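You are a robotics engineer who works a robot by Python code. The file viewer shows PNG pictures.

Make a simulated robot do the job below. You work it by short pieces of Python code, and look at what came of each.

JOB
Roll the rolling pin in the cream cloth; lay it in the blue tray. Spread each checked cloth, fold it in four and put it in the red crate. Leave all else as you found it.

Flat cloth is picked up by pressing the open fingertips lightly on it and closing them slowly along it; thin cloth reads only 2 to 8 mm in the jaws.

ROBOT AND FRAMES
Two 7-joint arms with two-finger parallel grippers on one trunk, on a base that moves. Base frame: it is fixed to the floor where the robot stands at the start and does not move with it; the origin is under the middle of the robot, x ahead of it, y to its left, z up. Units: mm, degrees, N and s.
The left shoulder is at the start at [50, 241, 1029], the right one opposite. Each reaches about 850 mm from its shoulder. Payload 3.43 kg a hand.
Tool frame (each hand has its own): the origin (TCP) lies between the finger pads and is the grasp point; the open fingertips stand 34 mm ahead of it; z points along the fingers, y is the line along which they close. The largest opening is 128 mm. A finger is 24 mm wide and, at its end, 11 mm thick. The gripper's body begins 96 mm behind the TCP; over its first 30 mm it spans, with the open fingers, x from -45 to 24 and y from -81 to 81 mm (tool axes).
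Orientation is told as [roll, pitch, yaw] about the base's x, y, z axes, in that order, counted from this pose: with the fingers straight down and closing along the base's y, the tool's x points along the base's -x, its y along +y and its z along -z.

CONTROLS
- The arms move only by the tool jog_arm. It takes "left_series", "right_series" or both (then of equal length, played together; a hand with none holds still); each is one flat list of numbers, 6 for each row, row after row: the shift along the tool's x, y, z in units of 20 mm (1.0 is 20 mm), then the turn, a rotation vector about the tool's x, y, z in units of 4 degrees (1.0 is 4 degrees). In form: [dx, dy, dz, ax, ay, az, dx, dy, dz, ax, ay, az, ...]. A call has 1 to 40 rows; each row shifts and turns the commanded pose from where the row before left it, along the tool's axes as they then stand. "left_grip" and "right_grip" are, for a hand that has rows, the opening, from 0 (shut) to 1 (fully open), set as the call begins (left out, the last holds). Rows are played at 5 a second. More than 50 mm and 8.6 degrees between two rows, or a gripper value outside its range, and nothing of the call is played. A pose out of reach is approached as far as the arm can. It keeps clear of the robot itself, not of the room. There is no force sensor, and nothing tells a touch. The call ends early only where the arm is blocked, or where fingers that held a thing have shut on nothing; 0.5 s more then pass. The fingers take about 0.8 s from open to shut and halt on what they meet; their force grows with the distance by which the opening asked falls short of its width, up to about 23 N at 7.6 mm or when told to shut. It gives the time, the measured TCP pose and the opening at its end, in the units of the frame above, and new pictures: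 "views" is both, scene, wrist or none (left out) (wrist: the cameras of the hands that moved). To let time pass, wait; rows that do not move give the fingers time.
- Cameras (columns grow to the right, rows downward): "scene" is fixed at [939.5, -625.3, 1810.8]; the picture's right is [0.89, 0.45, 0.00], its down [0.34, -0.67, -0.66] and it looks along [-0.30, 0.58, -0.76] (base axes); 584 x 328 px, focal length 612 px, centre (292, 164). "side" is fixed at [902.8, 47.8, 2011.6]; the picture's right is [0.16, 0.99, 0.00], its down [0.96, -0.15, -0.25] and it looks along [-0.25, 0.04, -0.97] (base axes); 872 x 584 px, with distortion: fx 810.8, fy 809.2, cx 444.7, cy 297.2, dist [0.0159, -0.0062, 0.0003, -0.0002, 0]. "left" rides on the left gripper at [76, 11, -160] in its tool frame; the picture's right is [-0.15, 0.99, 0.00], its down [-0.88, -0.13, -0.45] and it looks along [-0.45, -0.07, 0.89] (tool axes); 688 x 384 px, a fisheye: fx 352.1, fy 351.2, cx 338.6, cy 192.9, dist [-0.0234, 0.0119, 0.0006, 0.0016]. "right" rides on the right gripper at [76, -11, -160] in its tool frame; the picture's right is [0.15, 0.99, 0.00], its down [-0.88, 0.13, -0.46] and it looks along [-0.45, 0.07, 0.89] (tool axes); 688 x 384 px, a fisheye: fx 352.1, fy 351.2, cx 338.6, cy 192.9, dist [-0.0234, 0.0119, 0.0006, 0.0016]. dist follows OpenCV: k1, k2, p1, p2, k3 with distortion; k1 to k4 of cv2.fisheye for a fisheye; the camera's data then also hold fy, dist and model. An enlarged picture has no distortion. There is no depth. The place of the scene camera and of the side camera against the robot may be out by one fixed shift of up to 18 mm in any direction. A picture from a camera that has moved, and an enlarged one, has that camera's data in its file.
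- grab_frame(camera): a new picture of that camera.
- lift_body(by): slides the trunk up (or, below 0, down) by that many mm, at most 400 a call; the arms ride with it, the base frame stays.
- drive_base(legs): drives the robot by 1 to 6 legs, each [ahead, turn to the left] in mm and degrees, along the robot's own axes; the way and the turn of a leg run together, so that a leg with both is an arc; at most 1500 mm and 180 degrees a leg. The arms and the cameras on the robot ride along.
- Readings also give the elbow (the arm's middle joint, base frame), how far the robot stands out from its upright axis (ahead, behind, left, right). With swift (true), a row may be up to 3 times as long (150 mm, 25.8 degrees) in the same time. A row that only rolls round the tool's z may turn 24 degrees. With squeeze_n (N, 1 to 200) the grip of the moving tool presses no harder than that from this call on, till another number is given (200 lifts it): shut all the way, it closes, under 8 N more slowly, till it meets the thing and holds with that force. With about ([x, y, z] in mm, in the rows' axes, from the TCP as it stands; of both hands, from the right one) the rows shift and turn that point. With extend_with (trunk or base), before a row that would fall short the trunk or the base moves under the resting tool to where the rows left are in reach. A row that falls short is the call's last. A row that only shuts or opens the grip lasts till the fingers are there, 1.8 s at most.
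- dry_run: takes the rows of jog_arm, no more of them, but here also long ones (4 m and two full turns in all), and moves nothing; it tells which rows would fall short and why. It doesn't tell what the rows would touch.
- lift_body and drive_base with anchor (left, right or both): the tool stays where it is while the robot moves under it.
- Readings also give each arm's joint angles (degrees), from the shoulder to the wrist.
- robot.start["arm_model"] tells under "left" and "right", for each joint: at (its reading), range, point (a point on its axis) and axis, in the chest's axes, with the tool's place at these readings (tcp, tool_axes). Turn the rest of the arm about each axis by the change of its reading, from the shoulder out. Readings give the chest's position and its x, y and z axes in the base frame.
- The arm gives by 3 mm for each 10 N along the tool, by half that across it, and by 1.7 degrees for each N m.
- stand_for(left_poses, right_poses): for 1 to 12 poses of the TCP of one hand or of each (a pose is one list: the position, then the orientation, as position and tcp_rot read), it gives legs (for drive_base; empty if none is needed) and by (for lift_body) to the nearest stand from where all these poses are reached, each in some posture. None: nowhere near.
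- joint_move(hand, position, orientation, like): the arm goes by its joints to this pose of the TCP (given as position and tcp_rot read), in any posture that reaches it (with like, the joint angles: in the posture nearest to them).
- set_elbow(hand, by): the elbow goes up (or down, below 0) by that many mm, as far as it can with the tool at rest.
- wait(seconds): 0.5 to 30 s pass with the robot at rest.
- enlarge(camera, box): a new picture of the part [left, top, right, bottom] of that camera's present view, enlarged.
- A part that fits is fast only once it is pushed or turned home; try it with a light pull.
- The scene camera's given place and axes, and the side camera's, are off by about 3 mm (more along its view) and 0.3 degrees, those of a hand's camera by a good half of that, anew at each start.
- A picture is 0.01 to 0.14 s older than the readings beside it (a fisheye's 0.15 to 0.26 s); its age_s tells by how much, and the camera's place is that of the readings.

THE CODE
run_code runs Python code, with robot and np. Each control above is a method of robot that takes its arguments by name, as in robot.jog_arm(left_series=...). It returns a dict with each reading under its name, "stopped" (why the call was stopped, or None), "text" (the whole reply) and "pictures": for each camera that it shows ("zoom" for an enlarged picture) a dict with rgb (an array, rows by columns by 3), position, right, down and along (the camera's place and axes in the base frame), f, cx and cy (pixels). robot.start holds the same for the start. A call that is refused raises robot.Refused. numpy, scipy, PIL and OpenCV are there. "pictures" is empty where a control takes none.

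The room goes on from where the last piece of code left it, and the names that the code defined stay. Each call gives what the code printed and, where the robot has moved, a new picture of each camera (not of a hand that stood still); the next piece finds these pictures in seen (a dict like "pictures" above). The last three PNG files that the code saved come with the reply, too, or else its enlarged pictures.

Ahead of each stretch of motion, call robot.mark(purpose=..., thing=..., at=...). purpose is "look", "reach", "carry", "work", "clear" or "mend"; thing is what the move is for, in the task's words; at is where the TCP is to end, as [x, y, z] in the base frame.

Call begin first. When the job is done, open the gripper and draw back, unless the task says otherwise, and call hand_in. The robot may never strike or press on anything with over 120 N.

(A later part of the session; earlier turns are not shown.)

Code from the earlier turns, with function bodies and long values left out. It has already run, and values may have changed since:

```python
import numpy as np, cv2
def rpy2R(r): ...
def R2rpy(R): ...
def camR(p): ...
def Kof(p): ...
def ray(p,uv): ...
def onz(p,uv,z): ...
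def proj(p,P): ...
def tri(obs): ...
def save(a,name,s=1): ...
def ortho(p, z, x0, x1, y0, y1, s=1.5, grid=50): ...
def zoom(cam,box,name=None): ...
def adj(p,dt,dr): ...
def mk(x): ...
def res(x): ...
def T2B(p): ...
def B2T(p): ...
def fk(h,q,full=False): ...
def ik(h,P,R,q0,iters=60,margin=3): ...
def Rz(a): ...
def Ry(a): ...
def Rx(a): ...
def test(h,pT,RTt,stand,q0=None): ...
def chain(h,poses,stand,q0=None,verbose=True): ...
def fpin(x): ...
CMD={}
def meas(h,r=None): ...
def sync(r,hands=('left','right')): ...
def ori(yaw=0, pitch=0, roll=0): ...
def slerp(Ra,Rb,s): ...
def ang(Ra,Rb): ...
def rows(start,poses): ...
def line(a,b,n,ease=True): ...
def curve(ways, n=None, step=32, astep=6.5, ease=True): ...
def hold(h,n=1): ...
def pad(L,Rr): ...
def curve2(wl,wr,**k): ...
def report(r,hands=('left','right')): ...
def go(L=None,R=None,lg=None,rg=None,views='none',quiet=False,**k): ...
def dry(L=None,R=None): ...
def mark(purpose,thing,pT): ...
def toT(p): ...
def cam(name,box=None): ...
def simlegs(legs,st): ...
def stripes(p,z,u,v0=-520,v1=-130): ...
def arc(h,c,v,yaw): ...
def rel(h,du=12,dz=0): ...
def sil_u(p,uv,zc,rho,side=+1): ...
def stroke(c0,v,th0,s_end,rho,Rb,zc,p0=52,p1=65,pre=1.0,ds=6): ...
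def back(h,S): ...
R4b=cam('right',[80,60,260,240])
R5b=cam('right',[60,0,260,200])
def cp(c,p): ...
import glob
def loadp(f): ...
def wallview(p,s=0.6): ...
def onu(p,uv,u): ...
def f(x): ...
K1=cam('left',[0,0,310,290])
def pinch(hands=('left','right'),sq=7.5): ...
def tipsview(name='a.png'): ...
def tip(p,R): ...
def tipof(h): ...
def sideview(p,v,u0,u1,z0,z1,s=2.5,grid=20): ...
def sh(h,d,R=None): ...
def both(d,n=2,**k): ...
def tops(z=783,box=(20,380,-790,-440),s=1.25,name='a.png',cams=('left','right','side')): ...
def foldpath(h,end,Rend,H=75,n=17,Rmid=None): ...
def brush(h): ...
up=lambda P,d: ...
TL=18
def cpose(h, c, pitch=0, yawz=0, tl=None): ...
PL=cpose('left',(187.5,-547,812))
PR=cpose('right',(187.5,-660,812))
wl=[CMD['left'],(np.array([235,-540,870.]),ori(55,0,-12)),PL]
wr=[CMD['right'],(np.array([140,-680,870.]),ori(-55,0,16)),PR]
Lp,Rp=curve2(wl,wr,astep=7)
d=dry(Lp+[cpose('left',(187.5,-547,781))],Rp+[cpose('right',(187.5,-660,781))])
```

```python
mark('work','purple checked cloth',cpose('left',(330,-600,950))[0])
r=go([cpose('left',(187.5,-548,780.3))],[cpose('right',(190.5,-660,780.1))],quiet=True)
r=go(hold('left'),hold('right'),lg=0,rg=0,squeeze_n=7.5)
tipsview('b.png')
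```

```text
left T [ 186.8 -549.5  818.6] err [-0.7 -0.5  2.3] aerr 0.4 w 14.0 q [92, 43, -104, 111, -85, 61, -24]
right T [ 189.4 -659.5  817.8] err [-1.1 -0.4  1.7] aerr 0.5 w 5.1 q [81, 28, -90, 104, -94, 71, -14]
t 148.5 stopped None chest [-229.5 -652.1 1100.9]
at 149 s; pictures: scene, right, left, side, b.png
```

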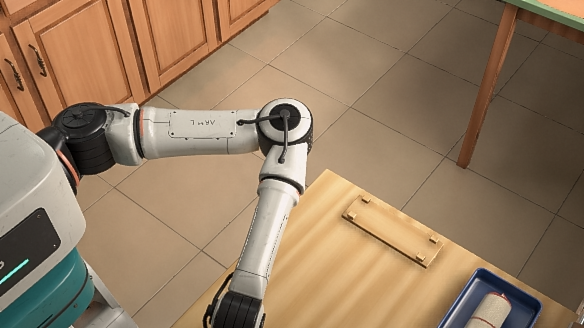

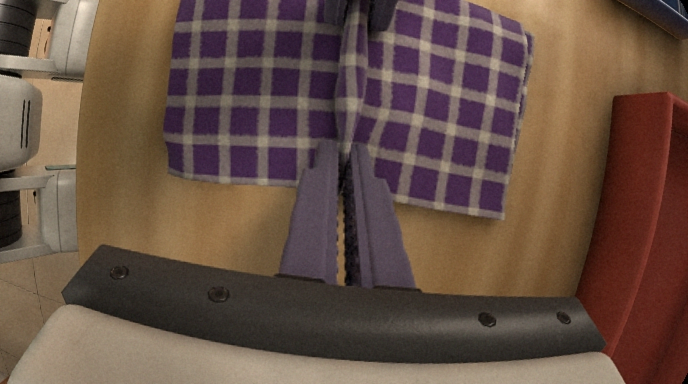

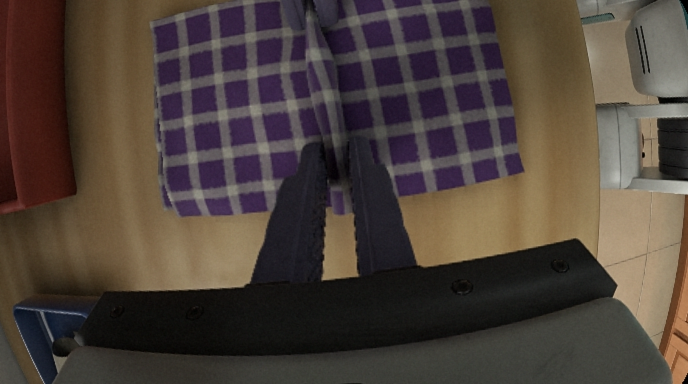

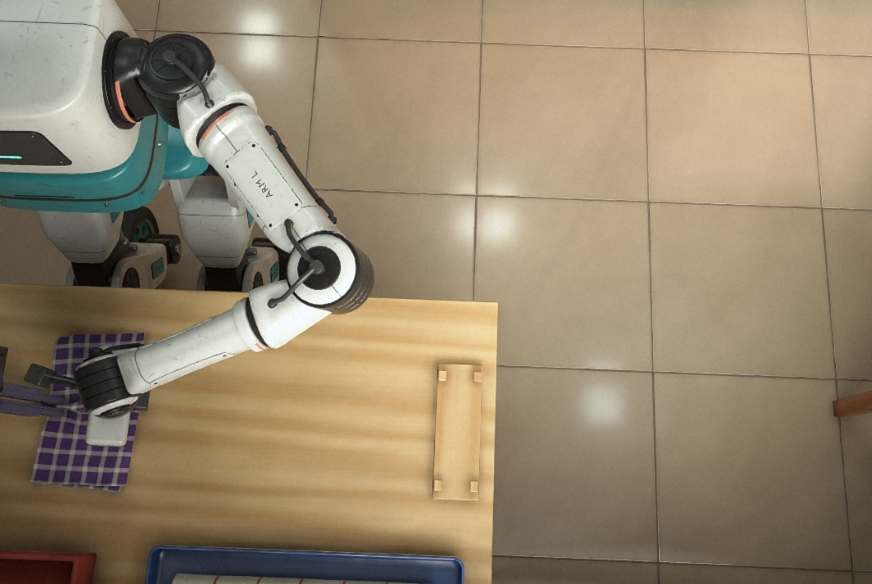

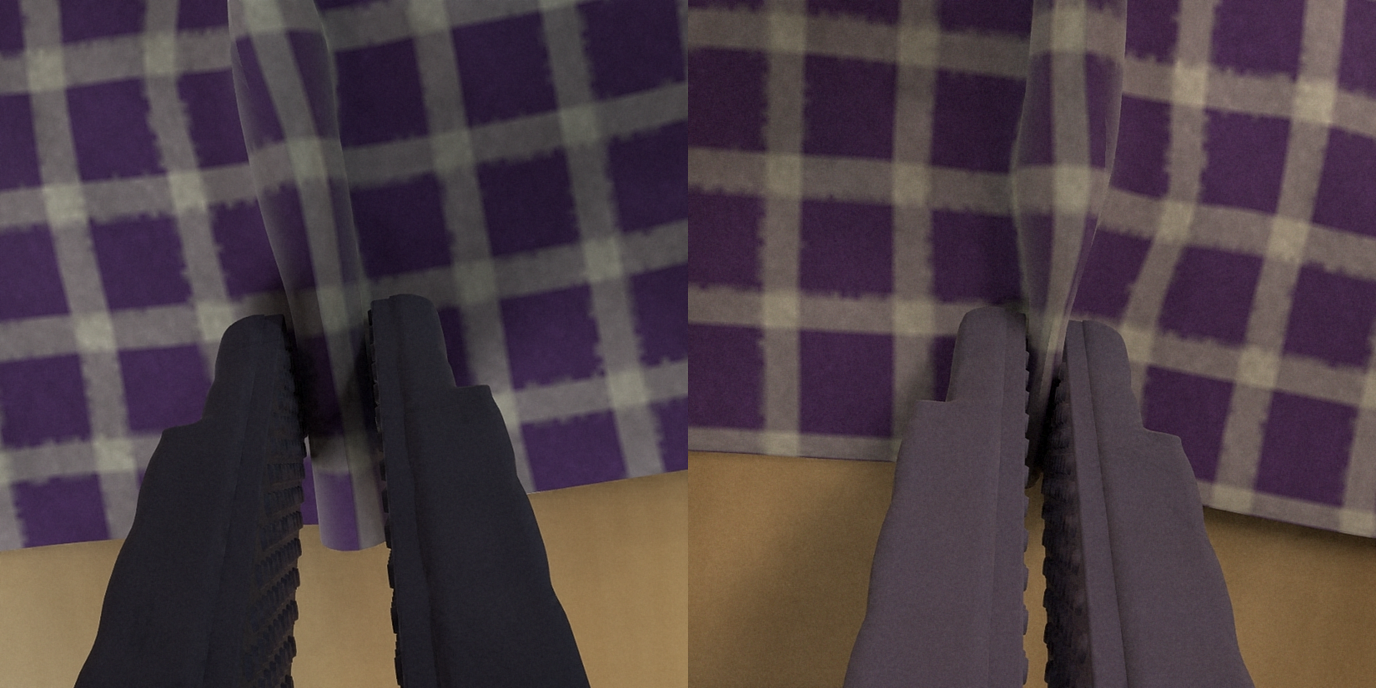

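```python
def cpath(pts,vl,vr,ul=0,ur=0):
    return [CMD['left']]+[cpose('left',(u+ul,vl+dv,z),p) for u,dv,z,p in pts],[CMD['right']]+[cpose('right',(u+ur,vr+dv,z),p) for u,dv,z,p in pts]
wl,wr=cpath([(192,-2,850,0),(220,-15,925,6),(310,-50,965,16)],-548,-660)
Lp,Rp=curve2(wl,wr,step=20); d=dry(Lp,Rp); r=go(Lp,Rp)
save(cam('side',[0,400,180,560]),'a.png'); save(np.hstack([cam('left',[200,0,480,240])['rgb'],cam('right',[200,0,480,240])['rgb']]),'b.png')
```

```text
every row is in reach
left T [ 300.5 -598.5 1000.4] err [0.4 0.4 0.8] aerr 0.2 w 13.8 q [108, 30, -93, 92, -79, 72, -30]
right T [ 299.7 -709.8 1000.1] err [-0.4 -0.7  0.5] aerr 0.5 w 4.9 q [98, 32, -79, 94, -88, 81, -28]
t 151.6 stopped None chest [-229.2 -652.1 1100.1]
at 152 s; pictures: scene, right, left, side, a.png, b.png
```

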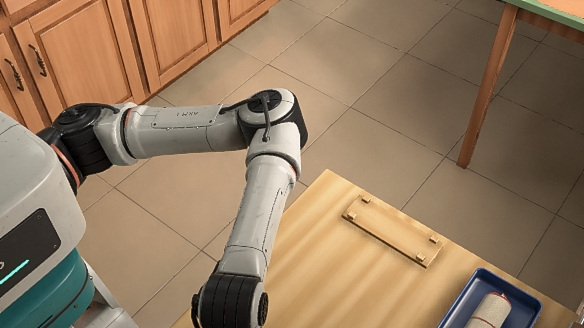

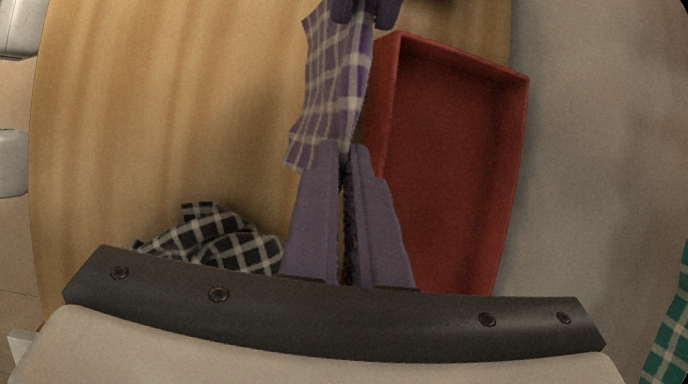

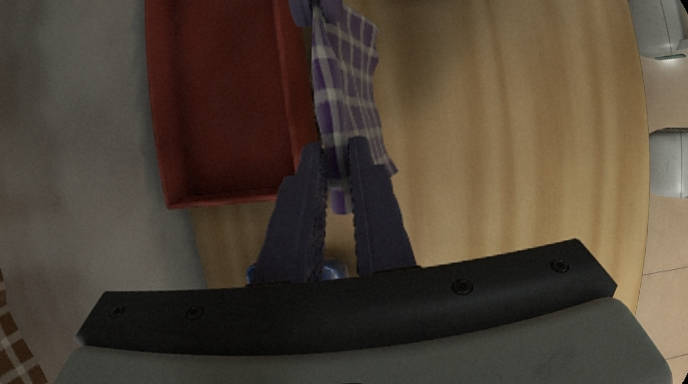

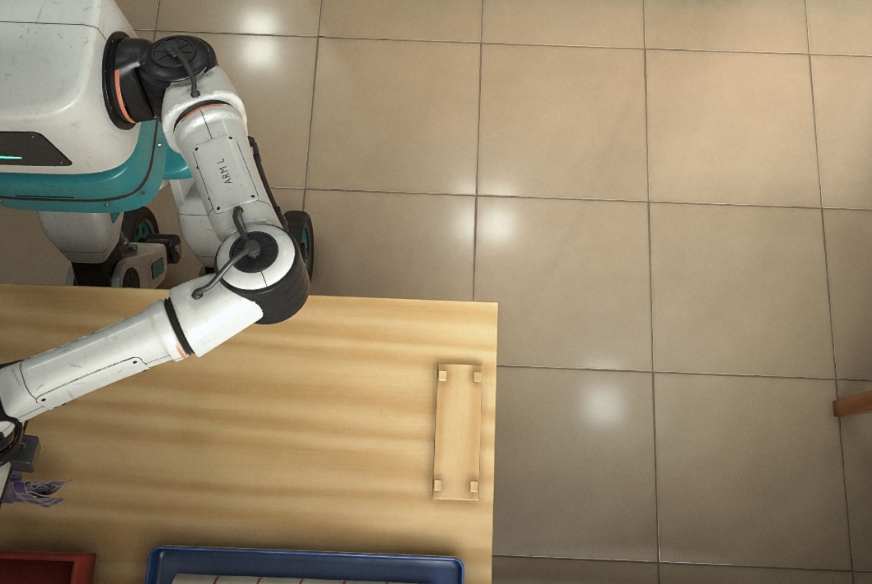

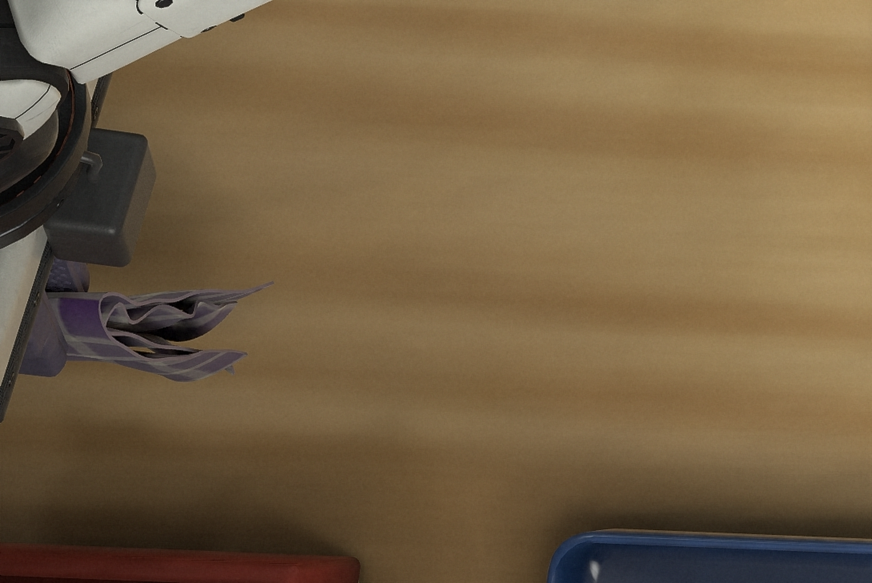

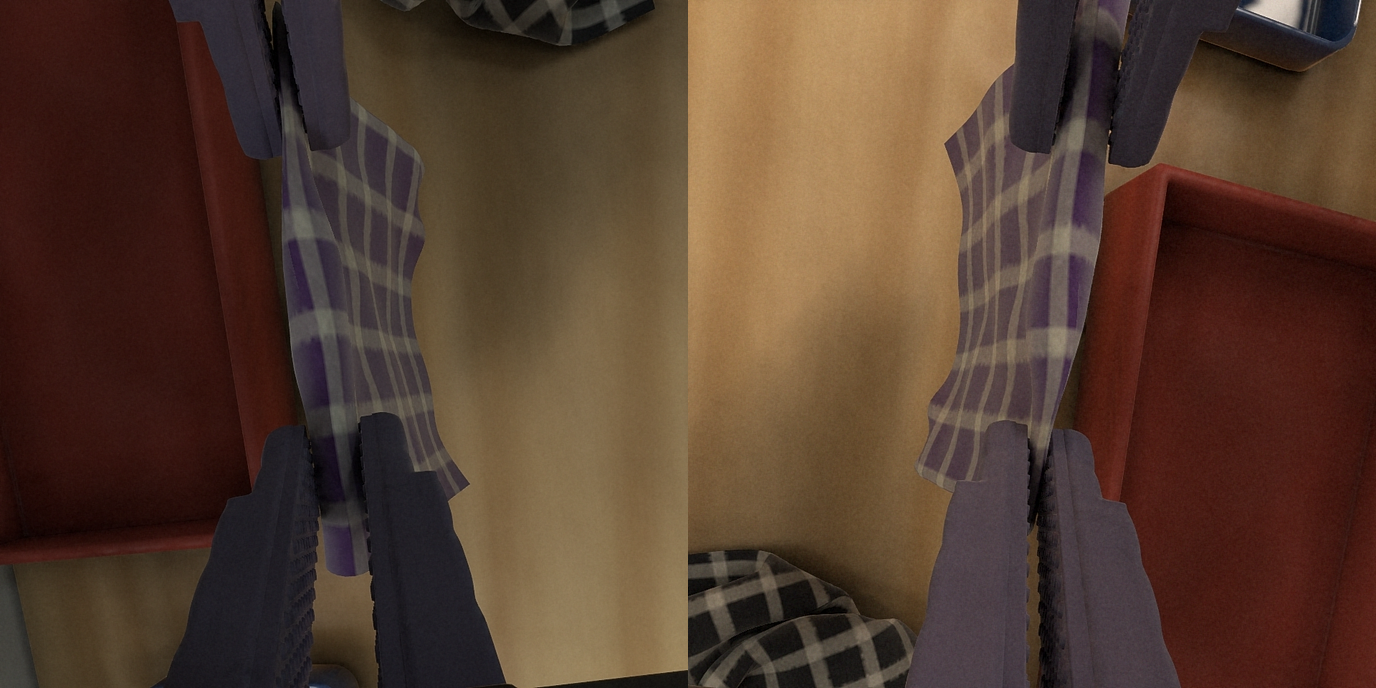

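```python
La=cam('left',[140,120,300,240]); Ra=cam('right',[370,10,550,150]); save(np.hstack([La['rgb'],Ra['rgb']]),'a.png')
wl,wr=cpath([(420,-63,968,26),(505,-63,942,35),(558,-63,912,41)],-548,-660)
L1p,R1p=curve2(wl,wr,step=20)
sv=dict(CMD); CMD['left'],CMD['right']=L1p[-1],R1p[-1]
wl,wr=cpath([(552,-63,897,40),(528,-63,882,35),(492,-63,850,26),(462,-63,818,16),(444,-63,797,10)],-548,-660)
L2p,R2p=curve2(wl,wr,step=14); CMD.update(sv)
print(len(L1p),len(L2p)); d=dry(L1p+L2p,R1p+R2p)
```

```text
13 11
every row is in reach
at 155 s; pictures: scene, side, a.png
```

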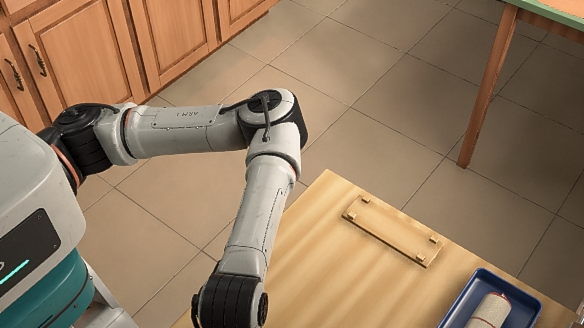

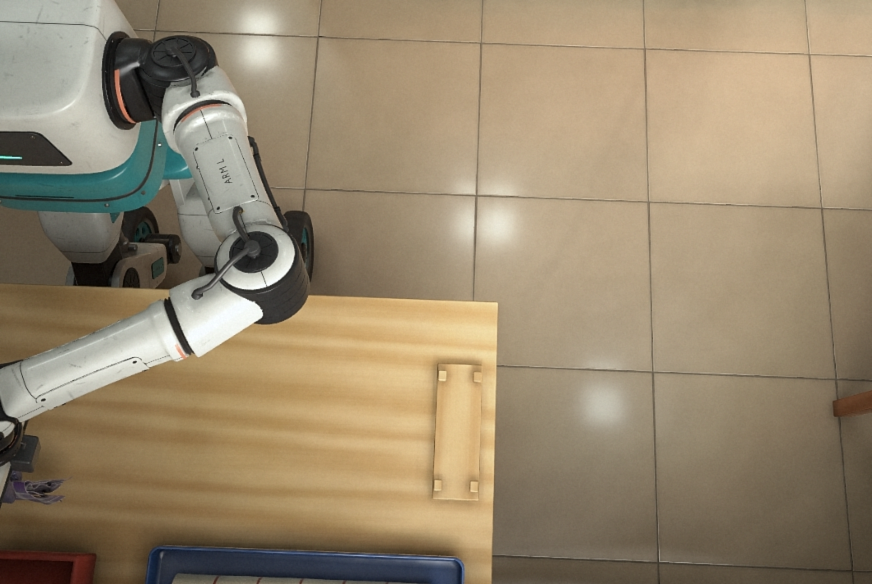

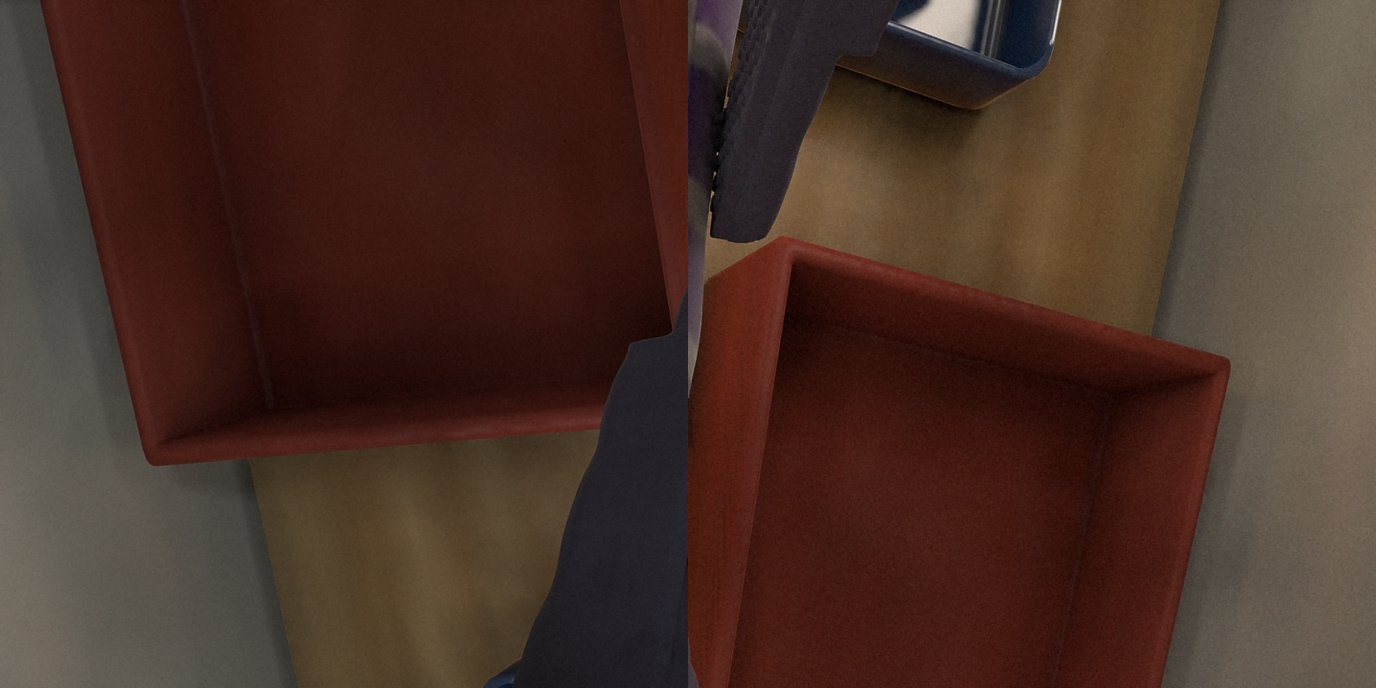

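```python
for z in (783,787,791,795): print(z,onz(La,(271,409),z),onz(Ra,(1113-688,395),z),onz(K1,(555,522),z))
for z in (840,848,856): print(z,onz(La,(160,447),z),onz(Ra,(1218-688,370),z),onz(Ra,(794-688,256),z))
mark('carry','purple checked cloth',L2p[-1][0])
r=go(L1p,R1p)
```

```text
783 [ 601.  -574.1  783. ] [ 604.5 -569.6  783. ] [ 597.4 -573.7  783. ]
787 [ 597.3 -574.6  787. ] [ 600.7 -570.8  787. ] [ 592.8 -574.3  787. ]
791 [ 593.5 -575.1  791. ] [ 596.9 -572.   791. ] [ 588.2 -574.9  791. ]
795 [ 589.8 -575.6  795. ] [ 593.1 -573.2  795. ] [ 583.6 -575.5  795. ]
840 [ 596.8 -572.1  840. ] [ 600.6 -568.   840. ] [ 403.8 -567.7  840. ]
848 [ 588.  -573.3  848. ] [ 591.8 -570.9  848. ] [ 399.8 -570.6  848. ]
856 [ 579.3 -574.5  856. ] [ 582.9 -573.8  856. ] [ 395.8 -573.5  856. ]
left T [ 534.4 -611.3  939.1] err [ 0.1  0.6 -0.1] aerr 0.5 w 13.2 q [93, 8, -95, 43, -93, 46, -59]
right T [ 533.2 -723.3  938.5] err [-1.2 -1.3 -0.7] aerr 0.3 w 4.9 q [87, 15, -82, 49, -104, 50, -60]
t 157.7 stopped None chest [-229.2 -651.9 1101. ]
at 158 s; pictures: scene, right, left, side
```

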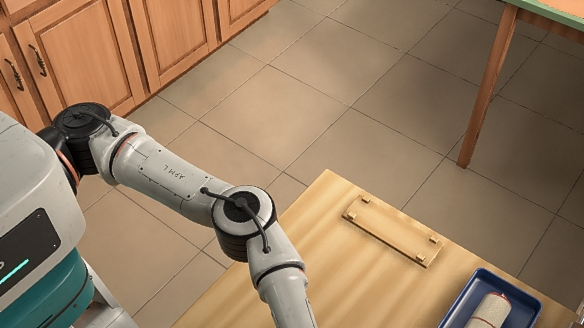

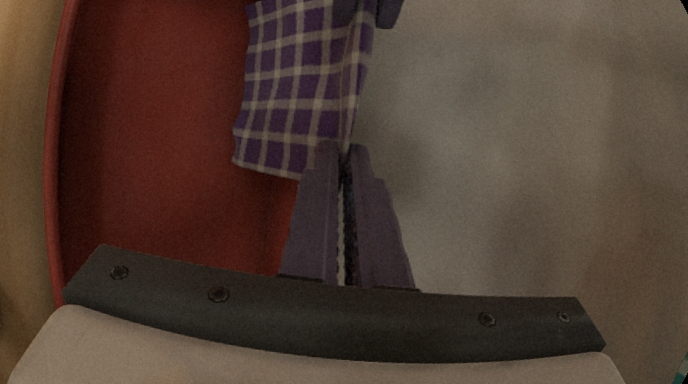

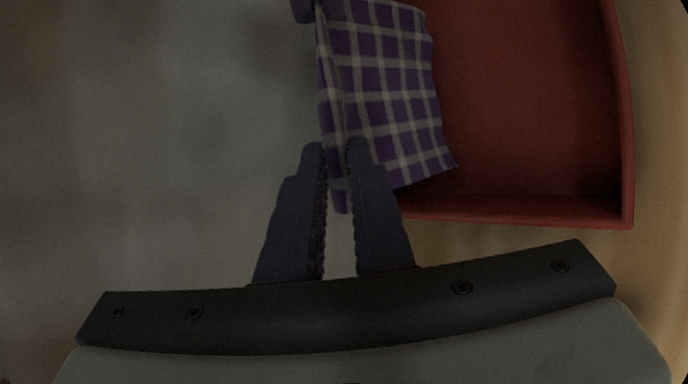

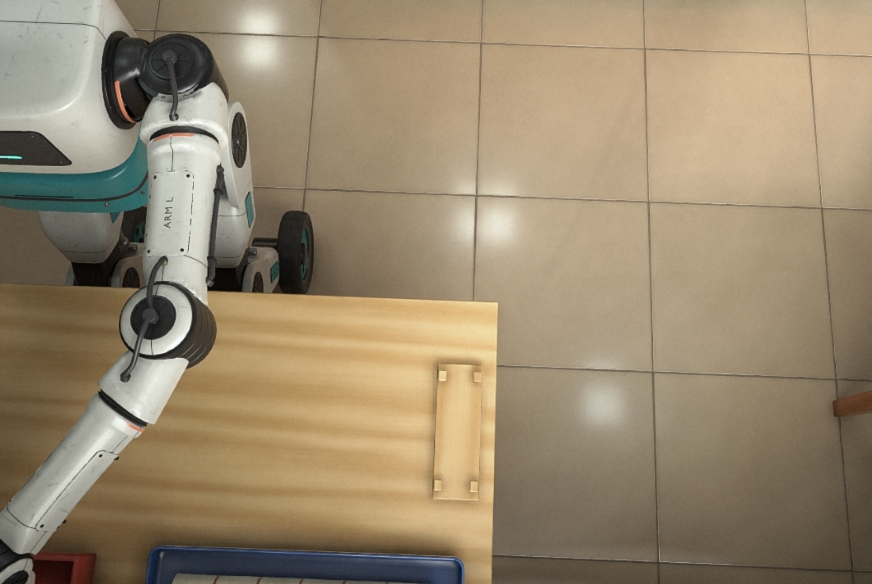

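```python
Lq=cam('left');Rq=cam('right')
print(tri([(Lq,(457,167)),(Rq,(246,1))]),tri([(Lq,(424,11)),(Rq,(232,161))]))
wl,wr=cpath([(553,-63,899,40),(528,-63,884,35),(493,-63,852,26),(465,-63,821,16),(447,-63,799,10)],-548,-660)
L2p,R2p=curve2(wl,wr,step=13); r=go(L2p,R2p)
tipsview('b.png')
```

```text
(array([ 519.8, -603.9,  828.5]), [0.1, 0.1]) (array([ 531.3, -726.7,  822.8]), [0.1, 0.1])
left T [ 439.9 -611.6  834.9] err [-0.9  0.3  0.4] aerr 0.3 w 13.5 q [86, 3, -92, 32, -79, 69, -65]
right T [ 439.3 -723.2  834.7] err [-1.4 -1.1  0.2] aerr 0.4 w 4.9 q [82, 10, -80, 40, -90, 72, -64]
t 161.5 stopped None chest [-229.2 -651.9 1101. ]
at 162 s; pictures: scene, right, left, side, b.png
```

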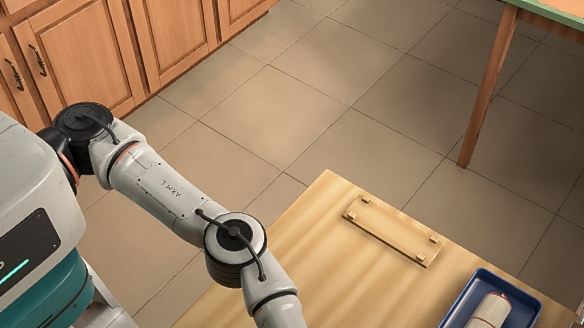

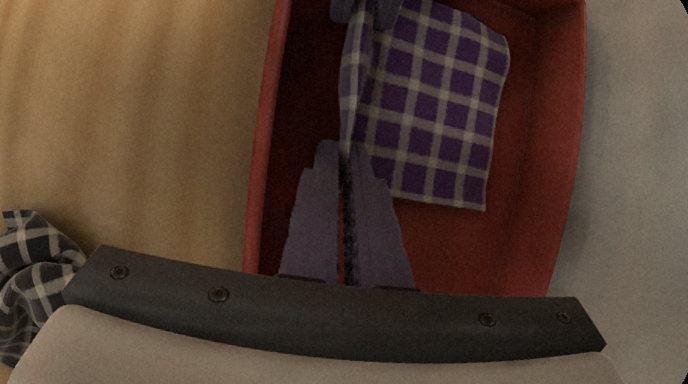

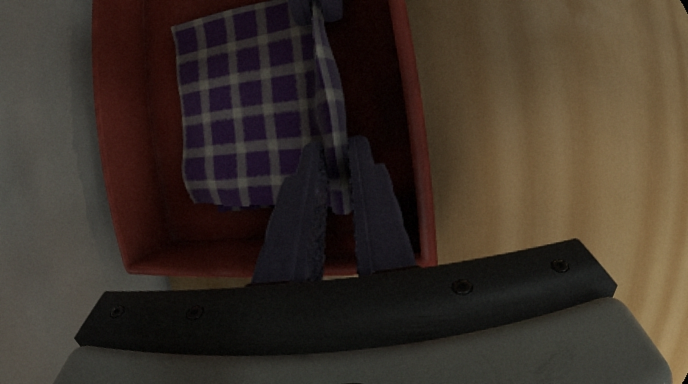

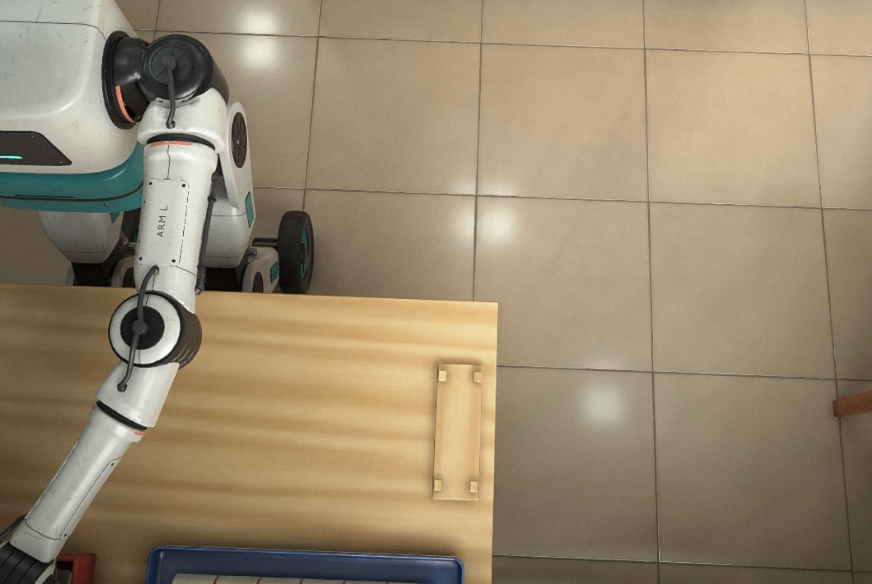

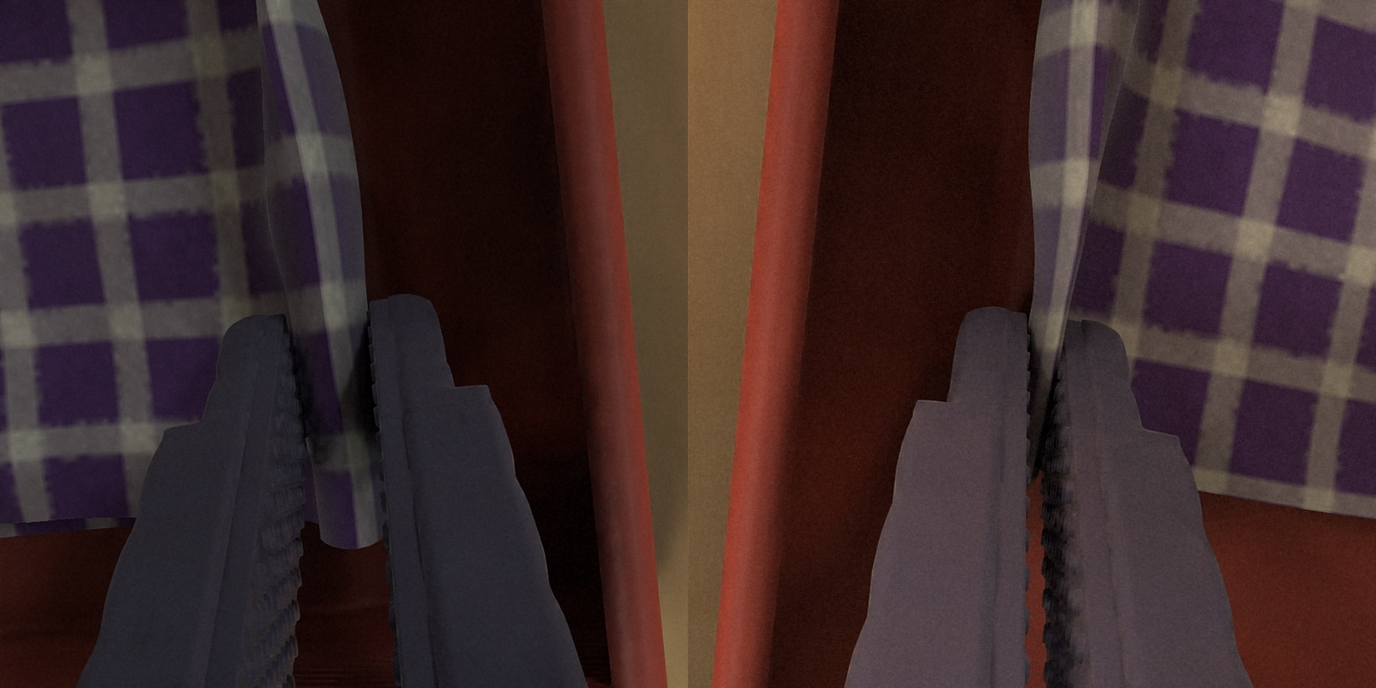

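```python
mark('clear','purple checked cloth',(425,-600,915))
r=both((-4,0,0),2,lg=26,rg=24,squeeze_n=200)
wl,wr=cpath([(441,-63,830,8),(436,-63,880,10)],-548,-660)
Lp,Rp=curve2(wl,wr,step=20); r=go(Lp,Rp)
Lq=cam('left');Rq=cam('right')
def bright(im,g=0.6): return (255*(im/255.)**g).astype(np.uint8)
save(bright(np.hstack([ortho(p,796,380,610,-780,-550,s=2.8,grid=25) for p in (Lq,Rq)])),'a.png')
```

```text
left T [ 436.4 -611.9  835. ] err [-0.4  0.   0.5] aerr 0.2 w 25.7 q [86, 4, -92, 35, -79, 68, -64]
right T [ 435.5 -723.4  834.5] err [-1.3 -1.3  0. ] aerr 0.3 w 23.8 q [82, 11, -81, 42, -90, 72, -62]
t 162.5 stopped None chest [-229.2 -651.9 1101. ]
left T [ 429.9 -611.   916.7] err [0.1 0.9 1.2] aerr 0.6 w 25.7 q [94, 7, -90, 40, -78, 75, -60]
right T [ 428.9 -723.3  915.6] err [-0.8 -1.2  0.1] aerr 0.4 w 23.8 q [89, 13, -79, 46, -88, 79, -58]
t 164.0 stopped None chest [-229.1 -652.  1101. ]
at 164 s; pictures: scene, right, left, side, a.png
```

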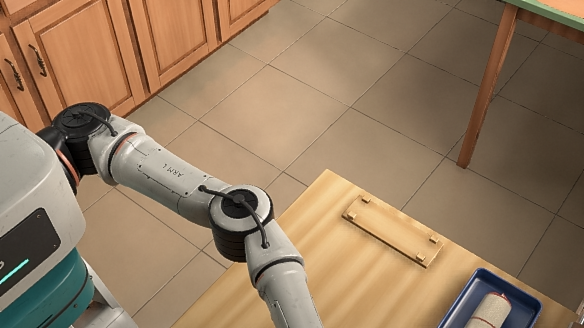

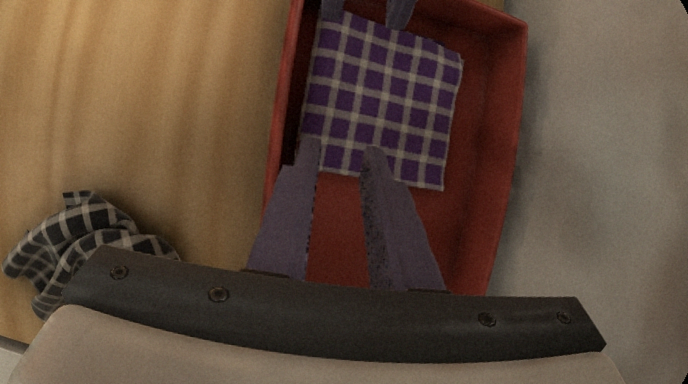

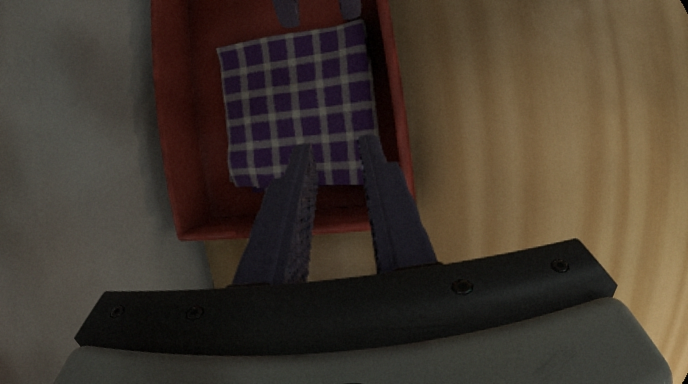

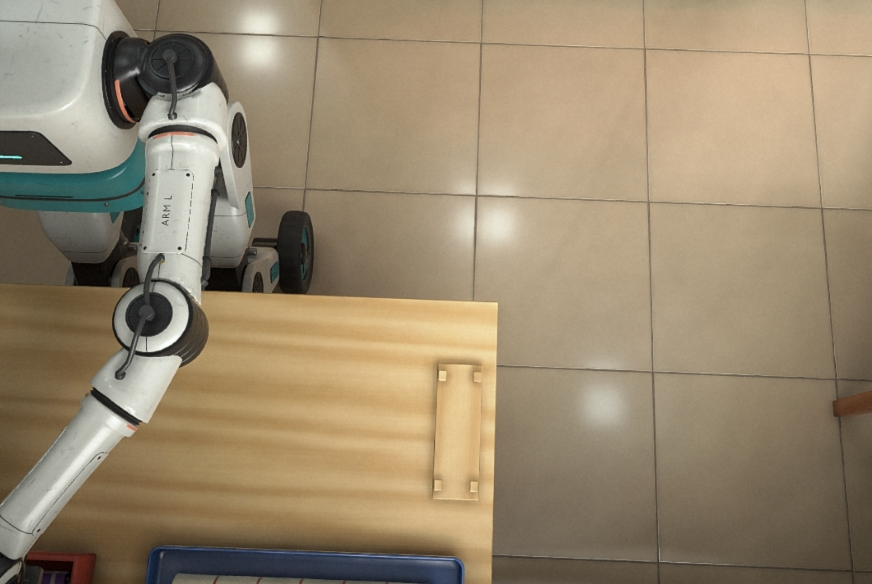

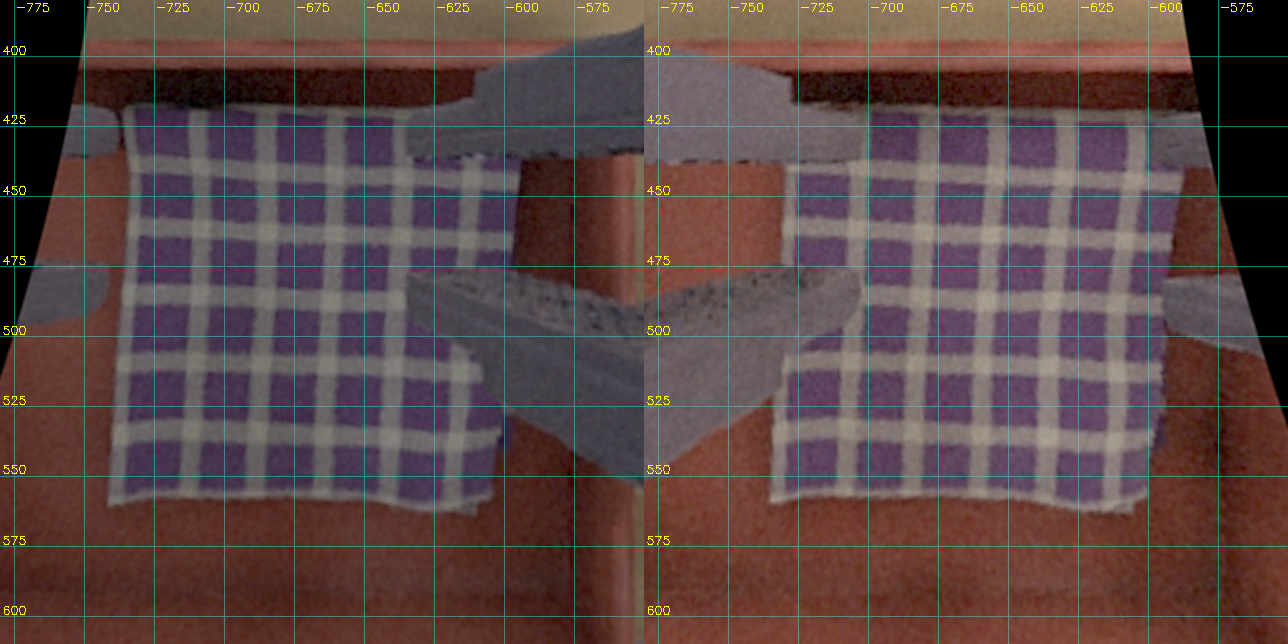

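```python
save(bright(cam('right',[380,10,490,120])['rgb']),'a.png'); save(bright(cam('left',[200,110,300,210])['rgb']),'b.png'); save(bright(cam('left',[200,0,400,100])['rgb']),'c.png')
```

```text
at 164 s; pictures: a.png, b.png, c.png
```

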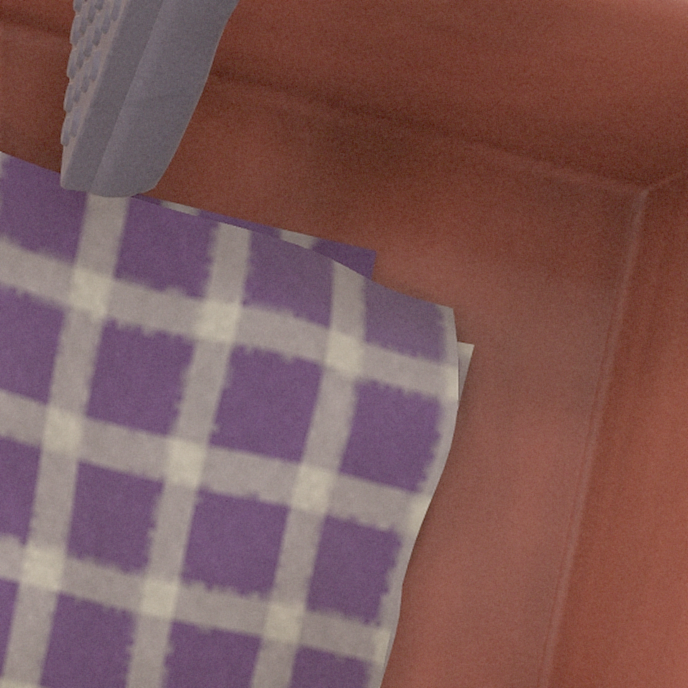

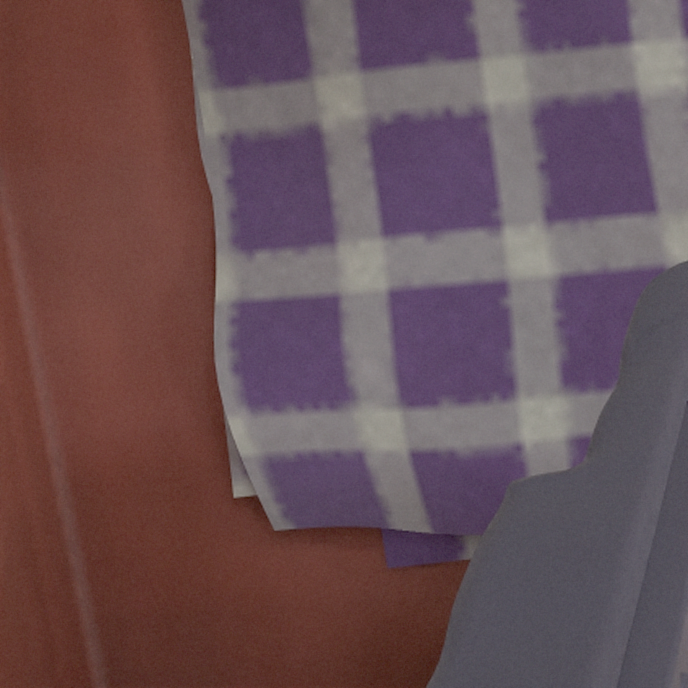

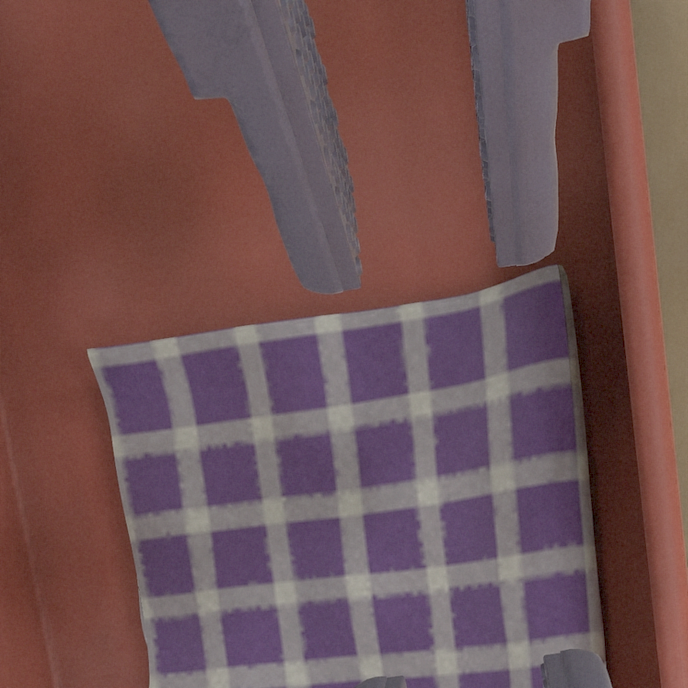

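```python
save(bright(R5b['rgb'][0:620,120:688],0.5),'a.png',1.7)
save(bright(R4b['rgb'][140:640,120:660],0.5),'b.png',1.7)
fs=sorted(glob.glob('pics/*_left.png')); 
c=[]
for f in fs:
    p=loadp(f); uv=proj(p,(250,-860,790))
    if 60<uv[0]<300 and 40<uv[1]<260: c.append(p); print(f,uv,p['position'])
save(bright(np.hstack([ortho(p,786,100,380,-980,-750,s=2.6,grid=0) for p in (c[-4],c[-1])]),0.5),'c.png')
```

```text
pics/165_left.png [116.1 117.3] [ 228.9 -713.3  979.2]
pics/168_left.png [161.7  94. ] [ 229.6 -726.  1025.1]
pics/171_left.png [161.7  94. ] [ 229.6 -726.  1025.1]
pics/175_left.png [139.7 128.7] [ 221.6 -730.9  975.1]
pics/180_left.png [139.7 128.7] [ 221.6 -730.9  975.1]
pics/217_left.png [184.4 105.7] [ 224.  -739.7 1025.6]
pics/220_left.png [184.4 105.7] [ 224.  -739.7 1025.6]
pics/224_left.png [ 77.8 154. ] [ 229.6 -638.4 1001.7]
pics/226_left.png [ 77.8 154. ] [ 229.6 -638.4 1001.7]
pics/231_left.png [ 60.2 167.3] [ 229.7 -642.7  975.4]
pics/237_left.png [ 60.1 167.3] [ 230.1 -644.   975.2]
pics/254_left.png [80.5 84.4] [ 219.3 -631.7 1044.2]
pics/259_left.png [80.5 84.4] [ 219.3 -631.7 1044.2]
at 164 s; pictures: a.png, b.png, c.png
```

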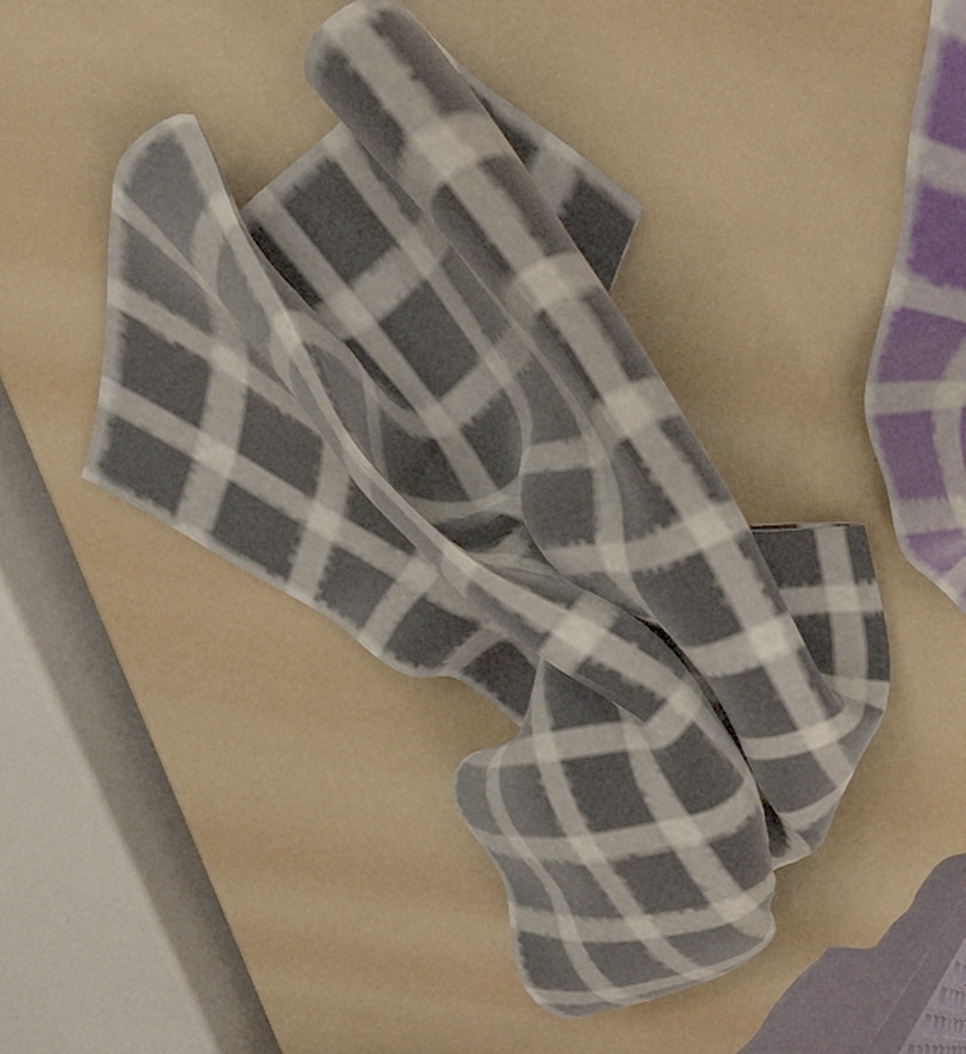

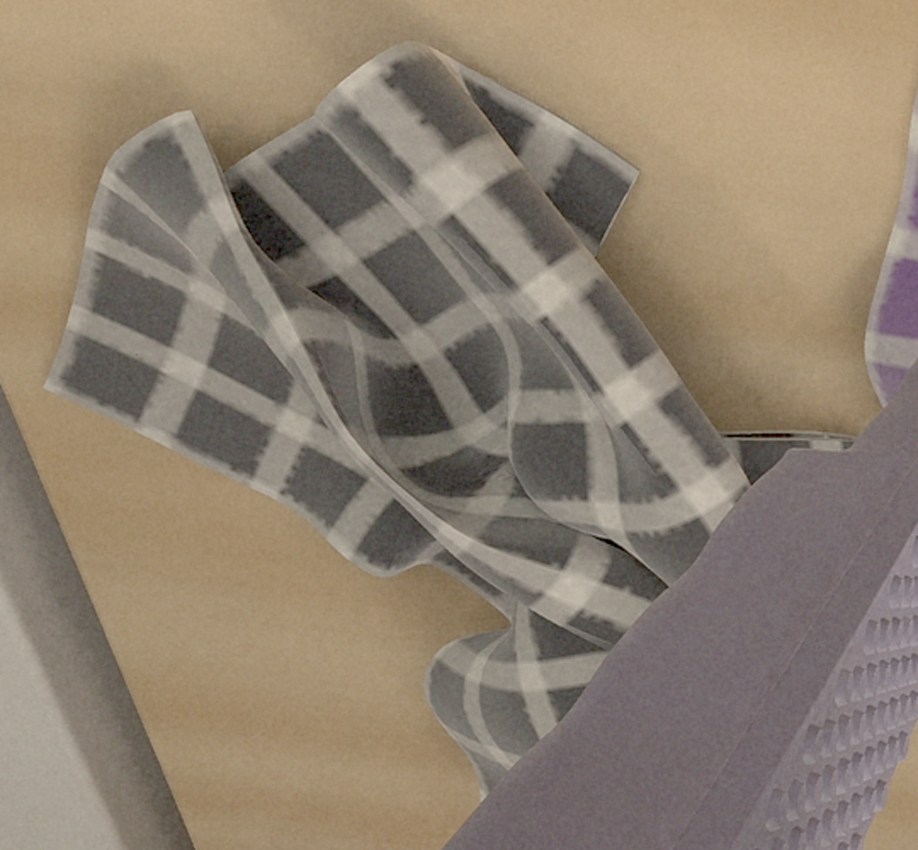

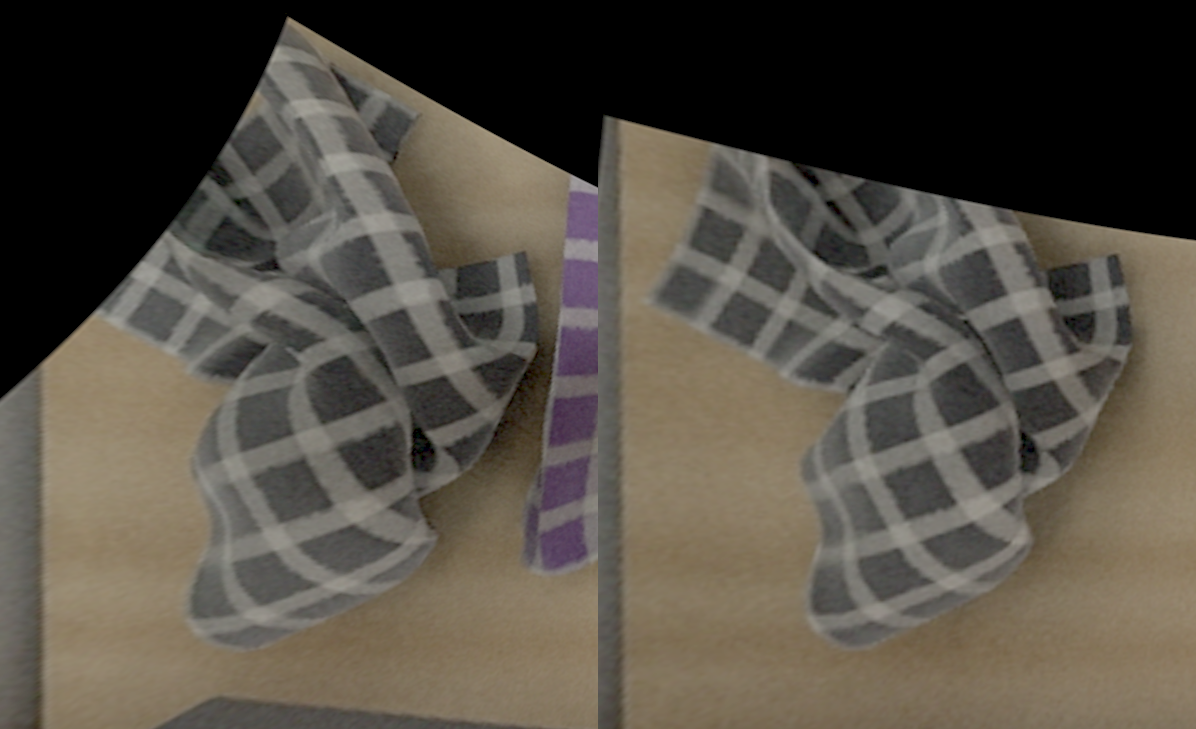

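```python
E=np.array([216.2,-954.3,781]); e=np.array([-0.87,0.5,0]); n=np.array([0.5,0.87,0])
cE=E+e*8+n*23.5
PR=cpose('right',cE+[0,0,45],yawz=60); PL=cpose('left',(135,-808,825),yawz=25,tl=20)
print(PR[1][:,1],PR[1][:,0])
mark('reach','black checked cloth',cpose('right',cE,yawz=60)[0])
wl=[CMD['left'],(np.array([280,-690,905.]),slerp(CMD['left'][1],PL[1],0.5)),PL]
wr=[CMD['right'],(np.array([320,-850,905.]),slerp(CMD['right'][1],PR[1],0.5)),PR]
Lp,Rp=curve2(wl,wr,astep=7); print(len(Lp)); d=dry(Lp+[cpose('left',(142,-823,781),yawz=25,tl=20)],Rp+[cpose('right',cE,yawz=60)])
if 'every row is in reach' in d['text']:
    r=go(Lp,Rp,lg=0,rg=33)
    Lq=cam('left');Rq=cam('right'); save(bright(np.hstack([ortho(p,783,90,290,-980,-760,s=3,grid=20) for p in (Lq,Rq)])),'a.png')
```

```text
[0.5 0.9 0. ] [-0.8  0.5  0.3]
12
every row is in reach
left T [ 135.4 -808.   863.1] err [ 0.5 -0.4  2. ] aerr 0.2 w 0.0 q [99, -2, -101, 98, -95, 61, 38]
right T [ 218.2 -930.1  862.2] err [-2.  -0.7  0.2] aerr 0.2 w 32.7 q [81, 52, -80, 88, -79, 100, -112]
t 167.0 stopped None chest [-229.2 -652.  1100.5]
at 167 s; pictures: scene, right, left, side, a.png
```

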